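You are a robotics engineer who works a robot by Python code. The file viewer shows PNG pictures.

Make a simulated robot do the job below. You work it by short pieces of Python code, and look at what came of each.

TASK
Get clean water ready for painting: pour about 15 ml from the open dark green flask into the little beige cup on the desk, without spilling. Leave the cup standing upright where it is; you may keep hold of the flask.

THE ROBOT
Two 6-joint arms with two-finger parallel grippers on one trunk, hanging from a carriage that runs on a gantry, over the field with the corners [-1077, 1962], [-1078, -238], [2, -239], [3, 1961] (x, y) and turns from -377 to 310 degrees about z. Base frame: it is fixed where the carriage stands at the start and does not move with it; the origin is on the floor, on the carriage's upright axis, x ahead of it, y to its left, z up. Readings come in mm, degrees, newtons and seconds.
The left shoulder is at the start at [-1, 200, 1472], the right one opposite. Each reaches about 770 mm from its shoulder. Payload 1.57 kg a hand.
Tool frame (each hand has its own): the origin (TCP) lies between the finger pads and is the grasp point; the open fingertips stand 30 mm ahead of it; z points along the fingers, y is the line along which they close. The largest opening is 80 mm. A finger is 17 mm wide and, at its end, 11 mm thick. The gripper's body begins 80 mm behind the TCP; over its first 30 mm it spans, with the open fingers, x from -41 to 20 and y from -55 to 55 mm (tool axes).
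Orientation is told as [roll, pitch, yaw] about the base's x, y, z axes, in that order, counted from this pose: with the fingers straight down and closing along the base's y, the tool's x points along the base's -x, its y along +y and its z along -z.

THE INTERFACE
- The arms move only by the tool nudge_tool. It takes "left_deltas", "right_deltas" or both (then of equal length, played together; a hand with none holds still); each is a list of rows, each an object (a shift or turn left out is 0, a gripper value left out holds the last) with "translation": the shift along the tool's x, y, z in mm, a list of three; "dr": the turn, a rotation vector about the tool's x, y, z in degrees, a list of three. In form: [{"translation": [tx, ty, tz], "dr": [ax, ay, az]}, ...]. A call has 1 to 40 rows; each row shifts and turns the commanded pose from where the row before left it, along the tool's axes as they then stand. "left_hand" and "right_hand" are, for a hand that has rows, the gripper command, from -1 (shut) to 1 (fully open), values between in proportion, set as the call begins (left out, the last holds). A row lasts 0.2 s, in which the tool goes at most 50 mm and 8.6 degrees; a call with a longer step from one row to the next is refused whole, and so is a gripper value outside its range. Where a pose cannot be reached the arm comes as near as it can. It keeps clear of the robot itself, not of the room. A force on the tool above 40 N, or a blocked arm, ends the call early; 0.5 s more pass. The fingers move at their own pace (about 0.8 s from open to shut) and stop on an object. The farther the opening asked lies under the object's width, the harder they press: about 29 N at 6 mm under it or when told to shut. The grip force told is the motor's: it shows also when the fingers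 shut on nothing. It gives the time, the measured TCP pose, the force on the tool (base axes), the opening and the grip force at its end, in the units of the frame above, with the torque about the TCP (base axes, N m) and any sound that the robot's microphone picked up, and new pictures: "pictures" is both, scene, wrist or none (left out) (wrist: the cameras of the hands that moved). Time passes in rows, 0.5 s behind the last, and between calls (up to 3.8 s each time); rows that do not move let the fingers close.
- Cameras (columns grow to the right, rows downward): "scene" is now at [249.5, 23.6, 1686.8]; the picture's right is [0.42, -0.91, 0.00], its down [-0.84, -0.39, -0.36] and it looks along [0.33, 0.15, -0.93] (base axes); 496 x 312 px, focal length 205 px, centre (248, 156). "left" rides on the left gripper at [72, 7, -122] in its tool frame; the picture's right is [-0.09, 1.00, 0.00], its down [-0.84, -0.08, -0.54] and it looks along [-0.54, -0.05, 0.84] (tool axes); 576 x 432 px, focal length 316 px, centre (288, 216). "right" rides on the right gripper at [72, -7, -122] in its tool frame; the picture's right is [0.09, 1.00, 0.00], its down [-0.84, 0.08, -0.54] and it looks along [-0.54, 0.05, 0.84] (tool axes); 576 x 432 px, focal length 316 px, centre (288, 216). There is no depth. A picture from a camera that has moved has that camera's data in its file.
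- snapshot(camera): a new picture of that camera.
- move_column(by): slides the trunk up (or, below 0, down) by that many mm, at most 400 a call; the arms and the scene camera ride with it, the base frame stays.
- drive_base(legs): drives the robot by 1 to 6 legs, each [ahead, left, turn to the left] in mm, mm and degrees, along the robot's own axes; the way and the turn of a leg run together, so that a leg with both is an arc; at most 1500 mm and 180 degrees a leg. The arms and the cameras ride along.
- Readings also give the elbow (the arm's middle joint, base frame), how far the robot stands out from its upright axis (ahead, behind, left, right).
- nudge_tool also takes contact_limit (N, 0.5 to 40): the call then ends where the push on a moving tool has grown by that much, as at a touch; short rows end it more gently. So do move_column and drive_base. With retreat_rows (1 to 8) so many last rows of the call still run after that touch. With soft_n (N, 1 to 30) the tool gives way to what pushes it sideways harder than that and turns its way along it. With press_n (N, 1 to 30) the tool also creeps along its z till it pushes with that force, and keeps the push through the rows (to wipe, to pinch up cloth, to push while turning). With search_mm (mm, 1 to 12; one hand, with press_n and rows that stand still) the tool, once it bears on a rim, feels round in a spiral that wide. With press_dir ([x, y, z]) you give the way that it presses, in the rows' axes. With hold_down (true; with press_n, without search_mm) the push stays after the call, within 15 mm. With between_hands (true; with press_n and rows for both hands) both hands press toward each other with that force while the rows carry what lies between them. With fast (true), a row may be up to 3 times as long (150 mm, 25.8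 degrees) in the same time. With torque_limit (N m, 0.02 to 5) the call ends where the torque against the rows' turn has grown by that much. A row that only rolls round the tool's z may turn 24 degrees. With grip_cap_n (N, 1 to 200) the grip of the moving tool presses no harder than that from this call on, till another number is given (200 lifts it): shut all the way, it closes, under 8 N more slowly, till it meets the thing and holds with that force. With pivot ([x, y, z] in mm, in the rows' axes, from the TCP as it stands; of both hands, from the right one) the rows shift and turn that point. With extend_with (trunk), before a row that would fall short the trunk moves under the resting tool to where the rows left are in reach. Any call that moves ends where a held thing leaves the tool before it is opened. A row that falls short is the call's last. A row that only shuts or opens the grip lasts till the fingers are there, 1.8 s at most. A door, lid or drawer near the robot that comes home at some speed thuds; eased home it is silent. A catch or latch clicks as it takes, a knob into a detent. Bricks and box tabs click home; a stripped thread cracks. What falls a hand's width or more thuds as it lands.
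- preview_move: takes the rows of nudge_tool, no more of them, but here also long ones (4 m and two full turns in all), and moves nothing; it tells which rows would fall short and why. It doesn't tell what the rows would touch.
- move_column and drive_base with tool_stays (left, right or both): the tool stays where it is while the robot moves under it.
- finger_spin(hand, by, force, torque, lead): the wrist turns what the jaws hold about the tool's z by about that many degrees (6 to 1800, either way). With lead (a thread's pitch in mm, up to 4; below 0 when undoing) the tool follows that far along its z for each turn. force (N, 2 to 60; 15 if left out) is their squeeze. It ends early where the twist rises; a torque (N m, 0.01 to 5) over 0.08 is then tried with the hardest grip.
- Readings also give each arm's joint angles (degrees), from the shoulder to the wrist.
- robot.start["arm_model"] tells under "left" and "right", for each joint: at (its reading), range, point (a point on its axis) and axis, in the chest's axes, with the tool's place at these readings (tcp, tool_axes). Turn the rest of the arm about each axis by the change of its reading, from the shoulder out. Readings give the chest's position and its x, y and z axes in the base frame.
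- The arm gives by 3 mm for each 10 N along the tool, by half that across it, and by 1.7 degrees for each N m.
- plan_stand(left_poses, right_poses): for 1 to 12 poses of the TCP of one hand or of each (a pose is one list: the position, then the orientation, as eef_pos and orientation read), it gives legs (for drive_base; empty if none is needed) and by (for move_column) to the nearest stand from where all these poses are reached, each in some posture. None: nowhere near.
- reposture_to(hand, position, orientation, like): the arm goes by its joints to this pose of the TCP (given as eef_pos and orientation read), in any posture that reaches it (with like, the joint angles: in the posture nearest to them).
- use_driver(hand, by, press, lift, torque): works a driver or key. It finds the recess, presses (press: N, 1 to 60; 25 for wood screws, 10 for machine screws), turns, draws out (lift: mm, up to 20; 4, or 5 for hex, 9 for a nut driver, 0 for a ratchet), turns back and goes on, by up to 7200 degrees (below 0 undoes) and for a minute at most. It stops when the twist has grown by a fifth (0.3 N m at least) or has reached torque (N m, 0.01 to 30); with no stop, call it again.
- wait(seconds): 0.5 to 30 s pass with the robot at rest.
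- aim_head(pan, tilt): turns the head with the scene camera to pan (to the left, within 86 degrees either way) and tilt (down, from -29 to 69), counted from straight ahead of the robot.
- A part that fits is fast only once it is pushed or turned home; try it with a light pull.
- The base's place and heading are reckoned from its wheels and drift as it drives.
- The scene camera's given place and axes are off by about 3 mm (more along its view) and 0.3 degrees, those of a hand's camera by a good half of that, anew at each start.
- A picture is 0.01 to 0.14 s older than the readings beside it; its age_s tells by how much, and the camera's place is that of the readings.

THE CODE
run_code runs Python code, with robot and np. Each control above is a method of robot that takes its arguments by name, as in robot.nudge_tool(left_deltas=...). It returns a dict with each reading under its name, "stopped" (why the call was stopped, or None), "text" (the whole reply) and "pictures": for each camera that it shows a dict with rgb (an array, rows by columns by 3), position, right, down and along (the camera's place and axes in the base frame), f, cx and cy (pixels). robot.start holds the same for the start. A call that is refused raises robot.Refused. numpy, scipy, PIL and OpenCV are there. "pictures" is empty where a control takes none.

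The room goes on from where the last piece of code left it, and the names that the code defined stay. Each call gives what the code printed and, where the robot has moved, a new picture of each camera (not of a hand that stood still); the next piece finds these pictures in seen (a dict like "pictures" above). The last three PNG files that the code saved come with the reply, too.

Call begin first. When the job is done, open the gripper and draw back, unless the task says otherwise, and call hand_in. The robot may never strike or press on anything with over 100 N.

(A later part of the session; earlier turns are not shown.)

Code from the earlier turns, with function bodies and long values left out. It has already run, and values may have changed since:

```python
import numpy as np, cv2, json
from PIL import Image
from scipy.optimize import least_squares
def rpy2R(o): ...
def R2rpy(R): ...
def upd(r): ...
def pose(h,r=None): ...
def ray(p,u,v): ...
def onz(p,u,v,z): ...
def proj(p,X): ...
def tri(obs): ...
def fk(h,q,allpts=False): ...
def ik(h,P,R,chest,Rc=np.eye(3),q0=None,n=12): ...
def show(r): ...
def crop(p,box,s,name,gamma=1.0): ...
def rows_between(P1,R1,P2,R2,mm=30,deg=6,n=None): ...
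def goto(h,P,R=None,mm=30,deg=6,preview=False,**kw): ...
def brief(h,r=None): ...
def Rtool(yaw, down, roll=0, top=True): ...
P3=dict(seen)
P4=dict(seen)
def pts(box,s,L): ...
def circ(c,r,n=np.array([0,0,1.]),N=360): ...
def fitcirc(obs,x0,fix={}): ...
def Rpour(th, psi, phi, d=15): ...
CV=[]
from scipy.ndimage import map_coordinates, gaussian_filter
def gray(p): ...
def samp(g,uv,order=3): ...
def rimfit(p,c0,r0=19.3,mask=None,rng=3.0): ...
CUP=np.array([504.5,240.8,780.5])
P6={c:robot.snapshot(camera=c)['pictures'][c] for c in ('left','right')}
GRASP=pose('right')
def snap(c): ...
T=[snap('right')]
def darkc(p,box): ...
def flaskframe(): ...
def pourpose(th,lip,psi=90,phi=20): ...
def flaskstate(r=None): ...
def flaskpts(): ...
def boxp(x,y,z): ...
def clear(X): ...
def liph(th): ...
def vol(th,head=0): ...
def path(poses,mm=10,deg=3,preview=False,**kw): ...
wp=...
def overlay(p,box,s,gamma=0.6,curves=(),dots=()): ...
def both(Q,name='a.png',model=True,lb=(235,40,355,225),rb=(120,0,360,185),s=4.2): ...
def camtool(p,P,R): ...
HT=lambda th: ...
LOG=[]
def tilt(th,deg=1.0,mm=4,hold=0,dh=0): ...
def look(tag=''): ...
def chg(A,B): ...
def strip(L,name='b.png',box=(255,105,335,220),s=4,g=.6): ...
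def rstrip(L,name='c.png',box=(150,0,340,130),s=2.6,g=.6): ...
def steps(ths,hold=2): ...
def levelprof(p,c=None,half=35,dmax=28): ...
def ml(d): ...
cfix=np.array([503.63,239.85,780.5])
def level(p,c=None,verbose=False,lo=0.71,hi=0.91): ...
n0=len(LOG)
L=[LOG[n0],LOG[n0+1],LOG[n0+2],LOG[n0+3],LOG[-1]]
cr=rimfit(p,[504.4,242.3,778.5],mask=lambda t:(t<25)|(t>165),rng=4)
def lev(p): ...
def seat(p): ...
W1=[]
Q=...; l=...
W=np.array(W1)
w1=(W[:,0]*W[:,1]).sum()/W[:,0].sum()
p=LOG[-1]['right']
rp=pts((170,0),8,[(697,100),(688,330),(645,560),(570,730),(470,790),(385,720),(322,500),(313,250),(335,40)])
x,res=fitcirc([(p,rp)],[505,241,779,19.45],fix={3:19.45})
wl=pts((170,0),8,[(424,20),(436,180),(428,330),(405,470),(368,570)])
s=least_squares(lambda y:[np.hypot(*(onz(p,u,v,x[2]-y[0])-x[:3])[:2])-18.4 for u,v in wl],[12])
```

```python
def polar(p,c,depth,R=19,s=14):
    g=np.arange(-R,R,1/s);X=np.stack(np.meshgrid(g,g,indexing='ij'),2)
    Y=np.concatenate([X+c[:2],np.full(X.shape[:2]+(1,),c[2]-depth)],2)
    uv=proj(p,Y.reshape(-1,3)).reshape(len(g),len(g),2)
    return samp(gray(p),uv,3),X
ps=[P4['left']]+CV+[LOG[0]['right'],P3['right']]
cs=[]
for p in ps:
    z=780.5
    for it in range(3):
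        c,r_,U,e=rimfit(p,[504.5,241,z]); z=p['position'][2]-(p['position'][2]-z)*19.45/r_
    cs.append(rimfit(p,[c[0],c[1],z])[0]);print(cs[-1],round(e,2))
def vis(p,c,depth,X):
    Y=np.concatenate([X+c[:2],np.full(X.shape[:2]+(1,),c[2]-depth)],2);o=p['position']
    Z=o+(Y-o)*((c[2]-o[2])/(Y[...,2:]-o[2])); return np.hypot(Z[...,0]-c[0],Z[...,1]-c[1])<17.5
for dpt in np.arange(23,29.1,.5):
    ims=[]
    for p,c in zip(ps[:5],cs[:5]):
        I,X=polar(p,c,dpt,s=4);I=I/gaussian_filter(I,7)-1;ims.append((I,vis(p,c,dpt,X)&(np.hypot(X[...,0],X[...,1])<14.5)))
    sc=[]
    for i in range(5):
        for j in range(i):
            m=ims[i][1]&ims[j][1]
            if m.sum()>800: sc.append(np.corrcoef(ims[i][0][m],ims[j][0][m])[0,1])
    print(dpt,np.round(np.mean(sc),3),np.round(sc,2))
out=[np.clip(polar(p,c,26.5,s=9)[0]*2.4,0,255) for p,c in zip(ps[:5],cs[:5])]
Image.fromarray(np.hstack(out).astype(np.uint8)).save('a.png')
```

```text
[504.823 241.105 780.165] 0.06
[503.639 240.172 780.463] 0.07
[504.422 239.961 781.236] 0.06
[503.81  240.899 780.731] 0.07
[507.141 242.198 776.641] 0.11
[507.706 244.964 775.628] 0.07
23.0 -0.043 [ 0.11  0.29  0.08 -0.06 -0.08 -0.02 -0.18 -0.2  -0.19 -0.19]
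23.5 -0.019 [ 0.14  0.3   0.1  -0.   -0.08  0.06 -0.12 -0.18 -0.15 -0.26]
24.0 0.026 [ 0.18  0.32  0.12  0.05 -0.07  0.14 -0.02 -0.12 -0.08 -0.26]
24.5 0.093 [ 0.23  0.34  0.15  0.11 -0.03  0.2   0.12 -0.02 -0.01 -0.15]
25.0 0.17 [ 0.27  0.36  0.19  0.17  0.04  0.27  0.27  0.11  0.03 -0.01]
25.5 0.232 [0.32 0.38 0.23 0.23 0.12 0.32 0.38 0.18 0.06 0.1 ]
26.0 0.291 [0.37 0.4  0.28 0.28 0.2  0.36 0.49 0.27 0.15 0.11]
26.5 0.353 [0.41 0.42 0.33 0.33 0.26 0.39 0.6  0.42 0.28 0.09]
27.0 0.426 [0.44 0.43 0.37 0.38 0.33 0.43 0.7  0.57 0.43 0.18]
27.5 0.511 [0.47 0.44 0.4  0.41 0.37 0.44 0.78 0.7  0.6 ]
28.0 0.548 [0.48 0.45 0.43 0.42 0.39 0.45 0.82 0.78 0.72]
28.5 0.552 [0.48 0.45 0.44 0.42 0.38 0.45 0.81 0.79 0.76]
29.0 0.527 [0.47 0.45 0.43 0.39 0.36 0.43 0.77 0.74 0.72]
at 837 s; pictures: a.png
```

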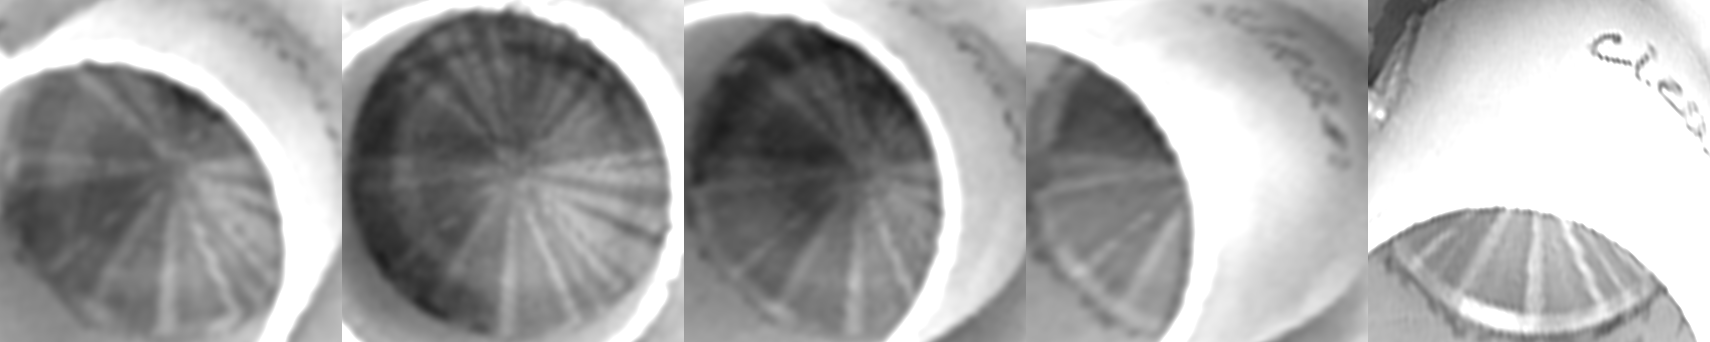

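```python
n0=len(LOG)
tilt(85,deg=.7,dh=0.5);look()
AIM=np.array([-1.3,-3.0,0.5])
tilt(75,deg=1.0);look()
tilt(62,deg=1.2);look()
tilt(50,deg=1.5);Q=look()
brief('right');print(lev(Q['left']),seat(Q['right']))
strip(LOG[-5:]);Image.fromarray(Q['left']['rgb']).save('a.png')
```

```text
right t 845.8 [497.8, 186.6, 825.2] [63.9, 34.0, -107.9] q [-33.8, 15.8, 0.0, 91.6, 135.9, 52.6, -7.5] gap 38.1 29.0 F [-0.7, 0.3, -1.8] chest [-0.9, 202.5, 1152.7] None
12.375 (np.int64(0), np.int64(0), 0.59)
at 846 s; pictures: scene, right, b.png, a.png
```

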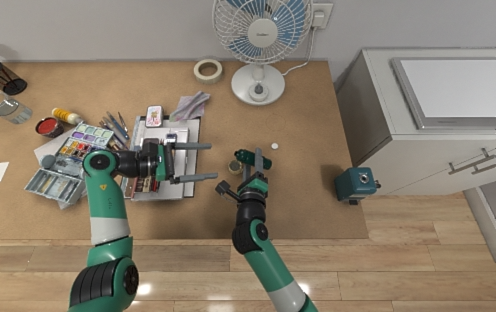

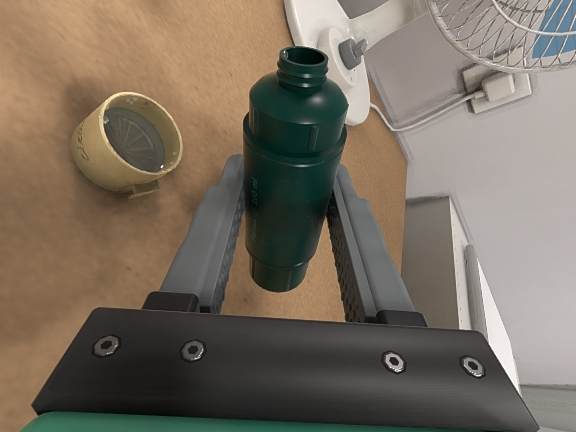

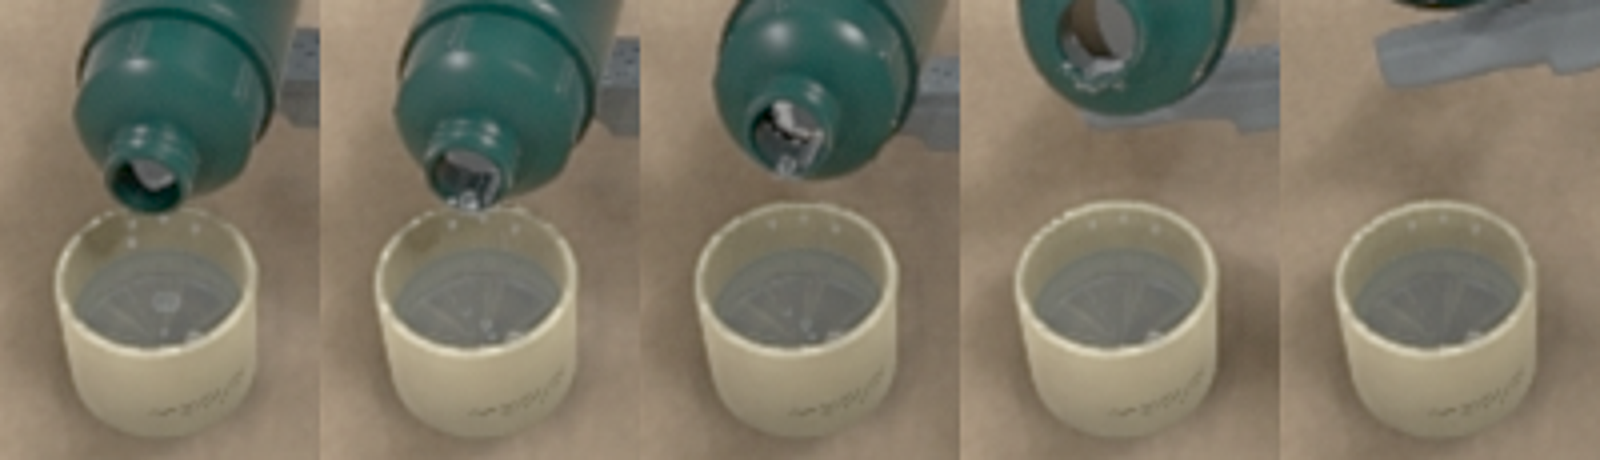

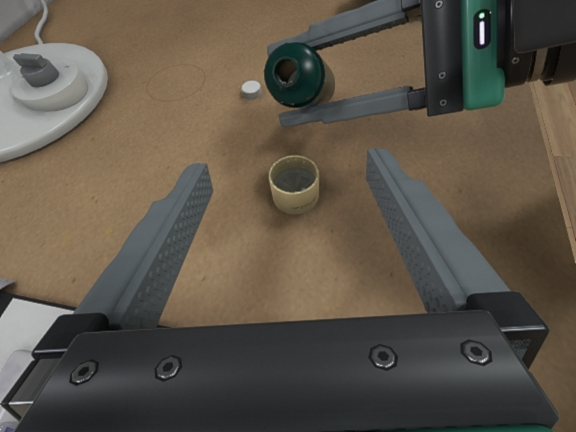

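```python
back=[wp[3],wp[2],wp[1],wp[0],(wp[0][0]+[0,0,-22],wp[0][1])]
n,tx=path(back,mm=6,deg=2,preview=True);print(n,tx)
path(back,mm=6,deg=2);brief('right');print(flaskstate())
W2=[]
for i in range(6):
    r=upd(robot.wait(seconds=30));W2.append(r['right_mean force'][2]);se=seat(snap('right'))
    if abs(se[0])+abs(se[1])>2: print('moved',se);break
print(W2,se)
w=(w1*198+np.sum(W2)*30)/(198+30*len(W2));print('poured g',(w+0.832)/9.81*1000)
Q=look()
crop(Q['left'],(220,90,400,250),6,'a.png',0.6)
crop(Q['right'],(40,120,260,290),5,'b.png',0.7)
```

```text
33 every row is in reach
right t 852.7 [447.0, 127.8, 830.2] [2.0, 74.6, -178.0] q [-28.4, -0.9, 0.0, 108.6, 138.1, 43.1, 40.8] gap 38.1 28.9 F [0.1, 0.6, -0.3] chest [-1.0, 202.5, 1152.7] None
(np.float64(0.49311538547735634), np.float64(37.262493407140795), array([458.236, 133.087, 891.498]), array([452.426, 128.667, 891.561]))
[-0.69, -0.68, -0.68, -0.63, -0.69, -0.72] (np.int64(0), np.int64(0), 0.86)
poured g 15.359556440086518
at 1033 s; pictures: scene, right, a.png, b.png
```

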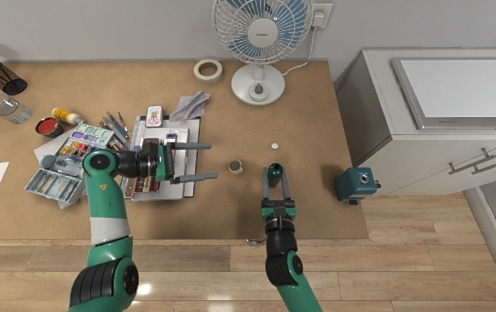

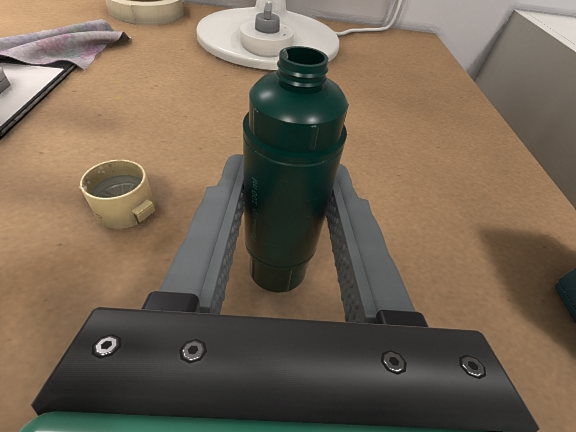

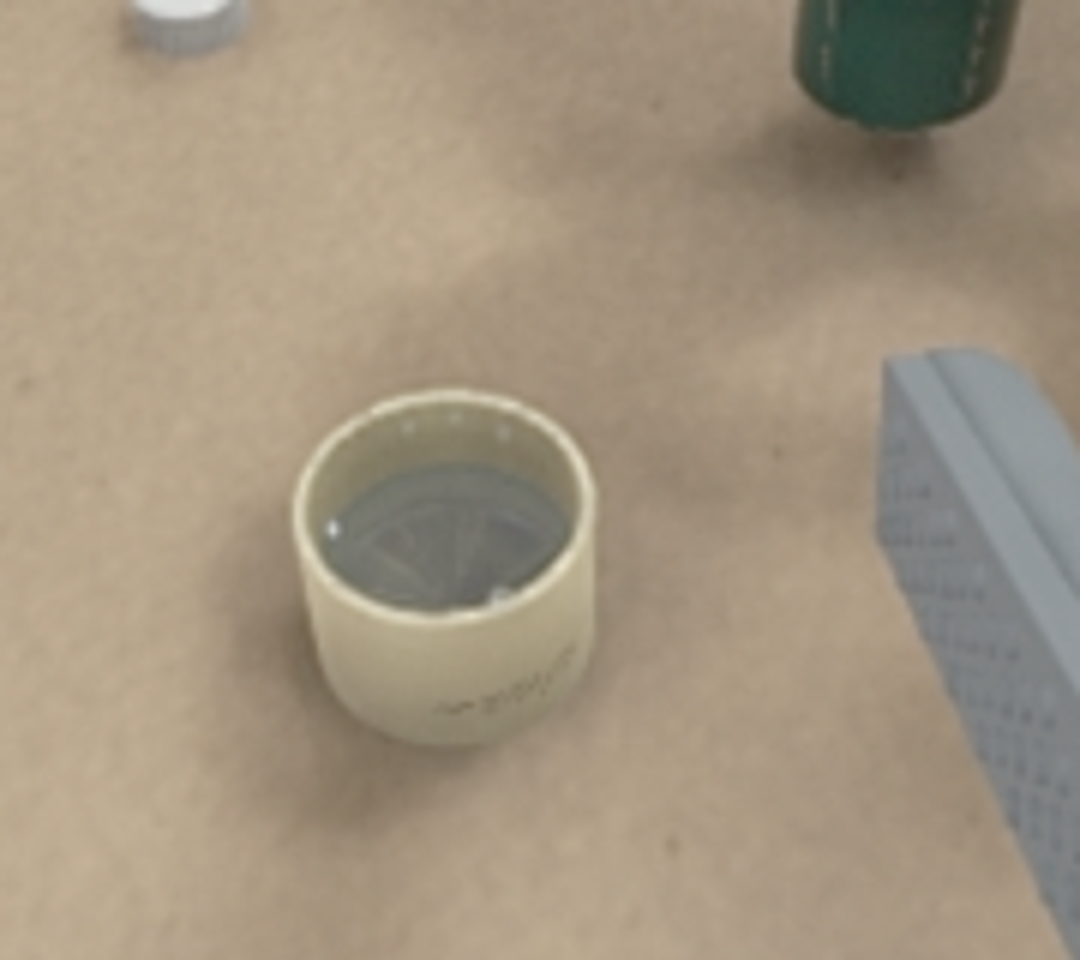

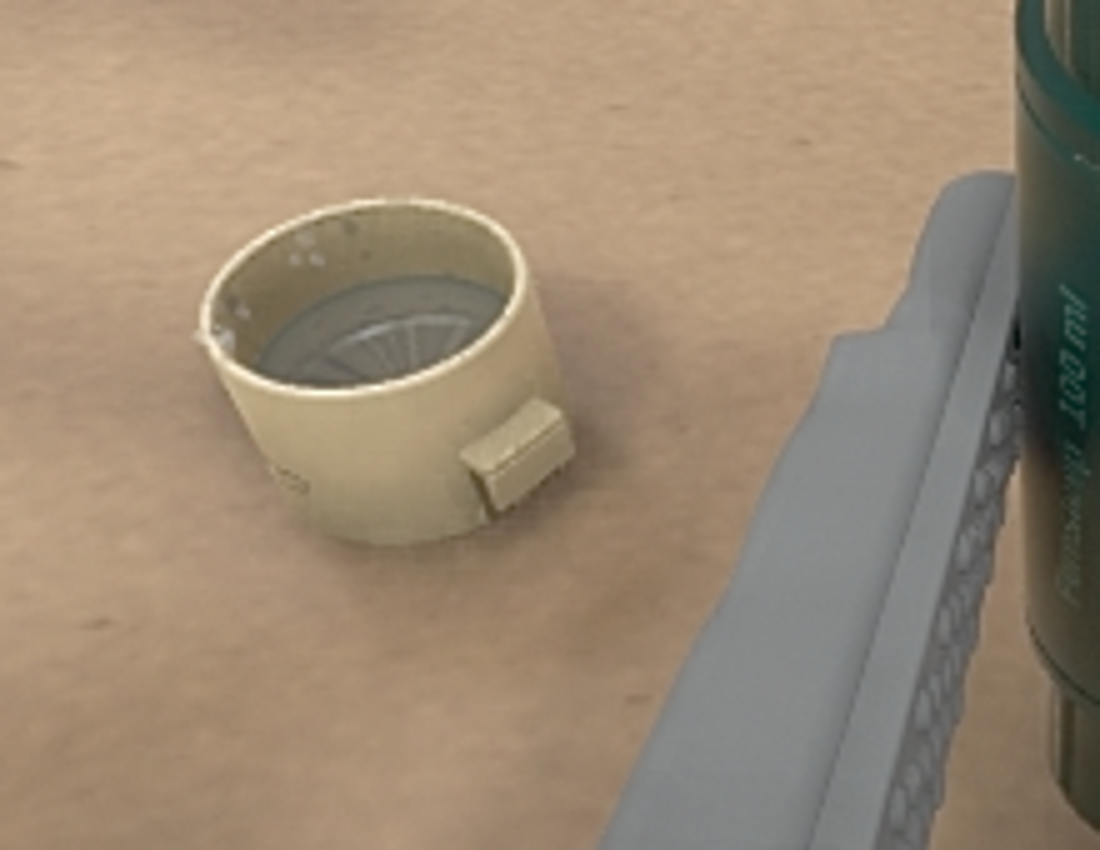

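```python
P,R=pose('right')
goto('right',P+[1.5,-0.5,-10],GRASP[1],mm=2)
P,R=pose('right')
goto('right',P+[0,0,-10],R,mm=0.6,contact_limit=2);brief('right')
r=upd(robot.wait(seconds=3));print(r['right_mean force'],flaskstate(),seat(snap('right')))
im=np.hstack([P6['left']['rgb'][:150,300:480],snap('left')['rgb'][:150,300:480]])
crop(im,(0,0,360,150),4,'a.png',0.6)
```

```text
STOPPED stopped in row 12 (right hand): the force on the tool changed by as much as was asked; the commanded pose now lies on the row's line, as far along as the tool got
right t 1037.2 [450.5, 128.1, 814.4] [1.6, 75.1, -178.2] q [-28.2, -1.0, 0.0, 104.4, 134.5, 39.5, 45.4] gap 38.1 28.9 F [-0.4, -0.9, 0.3] chest [-0.8, 202.5, 1152.6] stopped in row 12 (right hand): the force on the tool changed by as much as was asked; the commanded pose now lies on the row's line, as far along as the tool got
[0.26, -0.04, 0.17] (np.float64(0.20642083539796485), np.float64(120.43752994005865), array([450.394, 134.348, 875.081]), array([454.092, 128.054, 875.107])) (np.int64(0), np.int64(0), 0.87)
at 1040 s; pictures: scene, right, a.png
```

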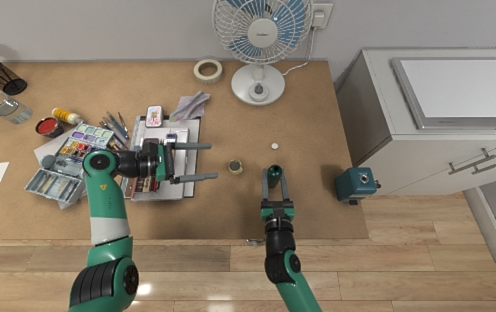

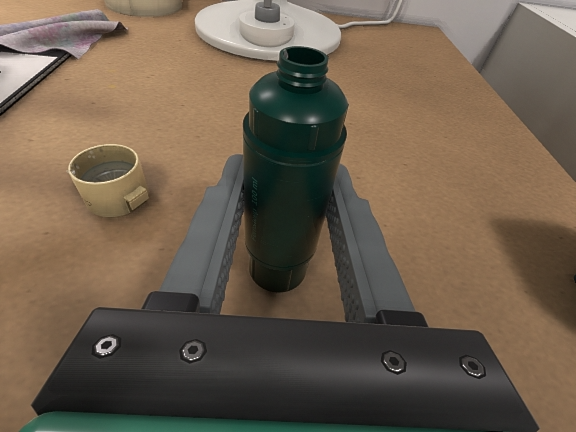

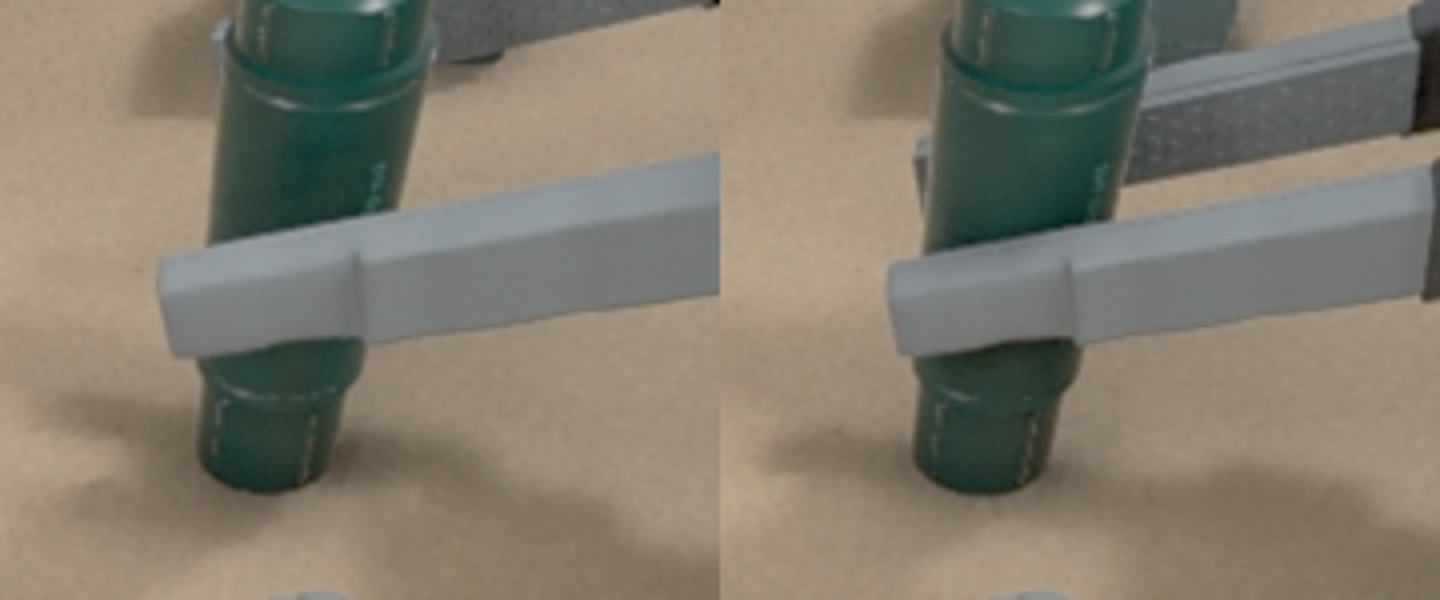

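```python
r=upd(robot.nudge_tool(right_deltas=[{}]*4,right_hand=0.12))
r=upd(robot.nudge_tool(right_deltas=[{}]*5,right_hand=1.0));brief('right')
P,R=pose('right')
goto('right',P-70*R[:,2],R,mm=8)
goto('right',[345,125,885],R,mm=12);brief('right')
Rl=Rtool(-60,55);Pl=CUP+[-12,22,75]
pv=goto('left',Pl,Rl,preview=True)['text'];print(pv)
if 'every row' in pv: goto('left',Pl,Rl,mm=12,deg=4)
brief('left');upd(robot.wait(seconds=1))
p=snap('left');print(rimfit(p,CUP)[:2])
crop(p,(190,70,400,300),4.5,'a.png',0.65)
```

```text
right t 1043.0 [449.2, 127.3, 813.6] [1.6, 75.1, -178.2] q [-28.3, -1.1, 0.0, 104.6, 134.4, 39.6, 45.5] gap 80.0 0.0 F [-0.3, -0.9, 0.8] chest [-0.9, 202.5, 1152.7] None
right t 1046.8 [345.0, 125.1, 885.0] [1.7, 75.1, -178.3] q [-43.5, -14.2, 0.0, 135.1, 131.2, 61.8, 41.5] gap 80.0 0.1 F [0.0, 0.2, -0.2] chest [-0.9, 202.5, 1152.7] None
every row is in reach
left t 1049.7 [491.9, 262.2, 856.1] [-0.2, 35.1, 119.7] q [-3.6, 38.7, 0.0, 85.2, -150.8, 101.0, -45.0] gap 79.8 0.1 F [1.3, 0.3, -0.4] chest [-0.9, 202.5, 1152.7] None
(array([504.415, 240.248, 780.5  ]), np.float64(19.41163136053414))
at 1051 s; pictures: scene, right, left, a.png
```

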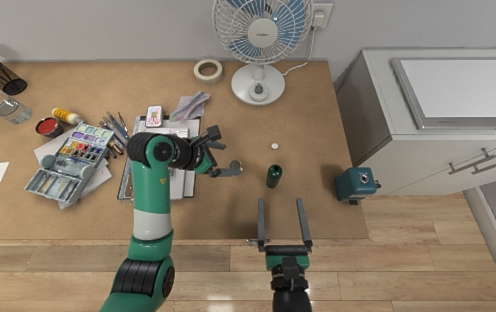

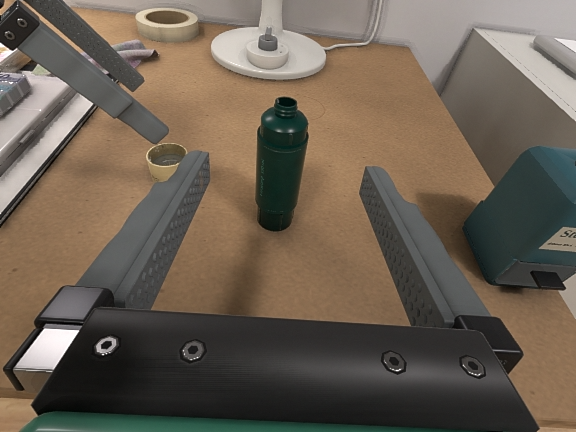

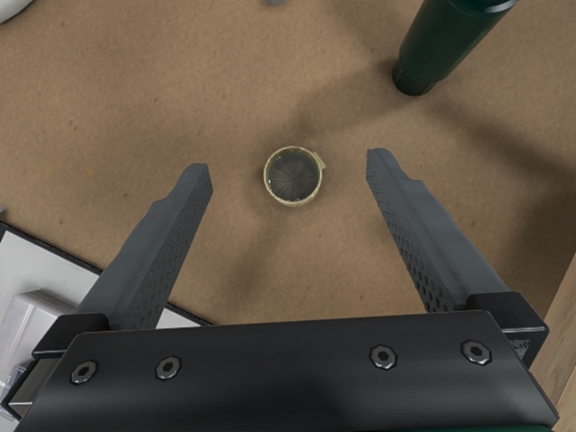

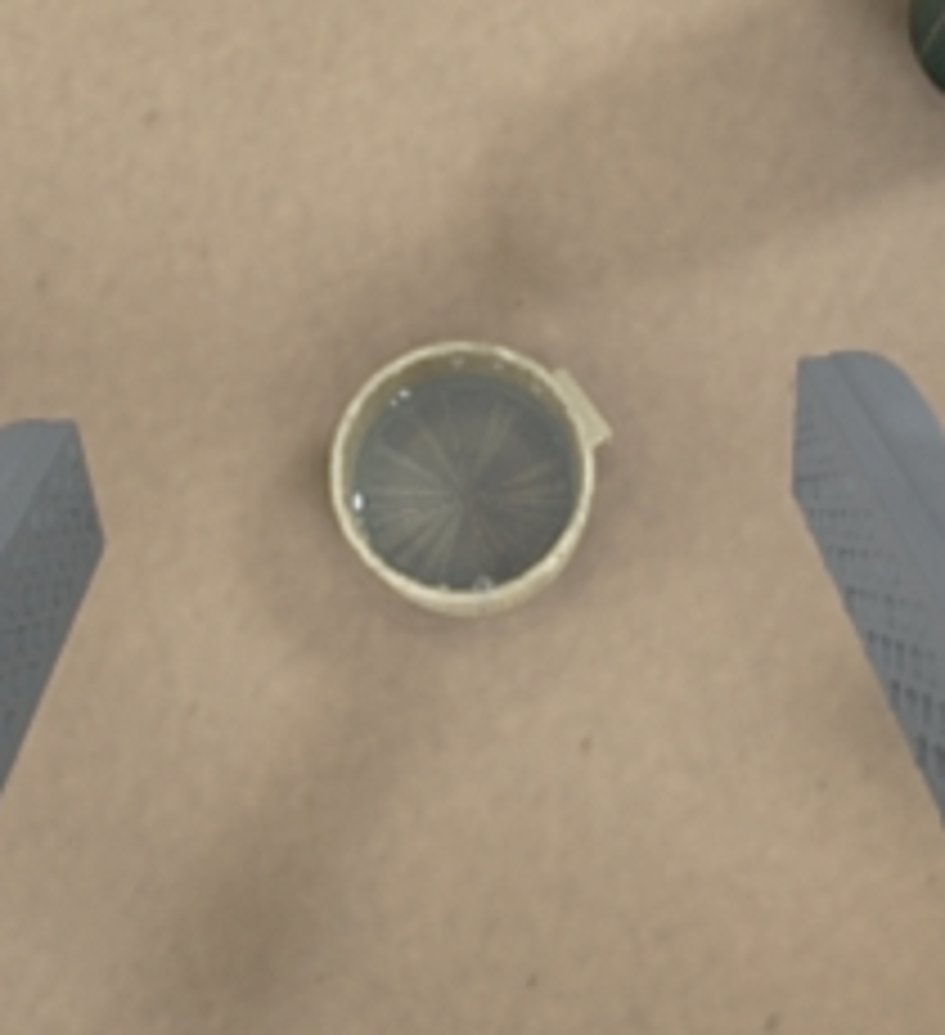

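```python
goto('left',[440,340,910],Rtool(-45,35),mm=15,deg=4)
r=upd(robot.move_column(by=120));brief('left');brief('right')
upd(robot.wait(seconds=1))
```

```text
left t 1054.8 [441.1, 341.0, 1028.0] [0.4, 54.9, 135.6] q [12.5, 20.9, 0.0, 118.3, -135.9, 98.3, -33.5] gap 79.8 0.0 F [-0.3, -0.9, 0.6] chest [-0.6, 202.9, 1273.0] None
right t 1054.8 [343.6, 124.4, 1005.1] [1.7, 75.2, -178.1] q [-43.6, -14.2, 0.0, 134.9, 131.0, 61.8, 41.7] gap 80.0 0.0 F [0.5, -0.1, 0.6] chest [-0.6, 202.9, 1273.0] None
at 1056 s; pictures: scene, right, left
```

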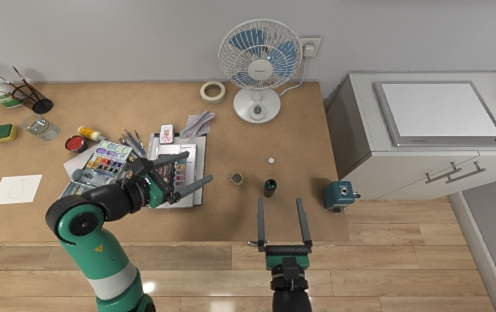

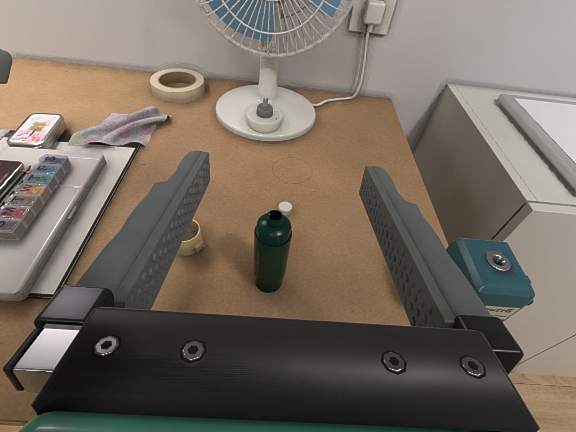

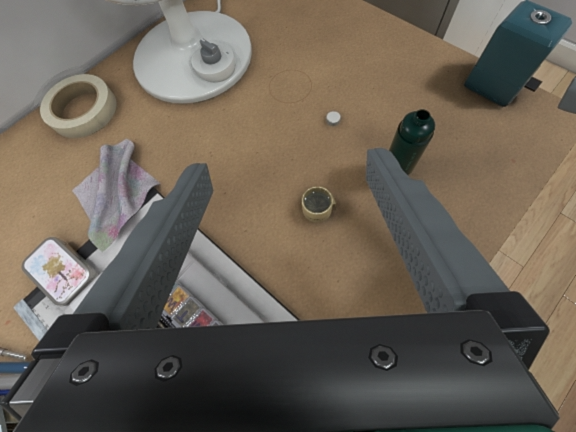

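Request:
hand_in()

```text
Handed in.
```

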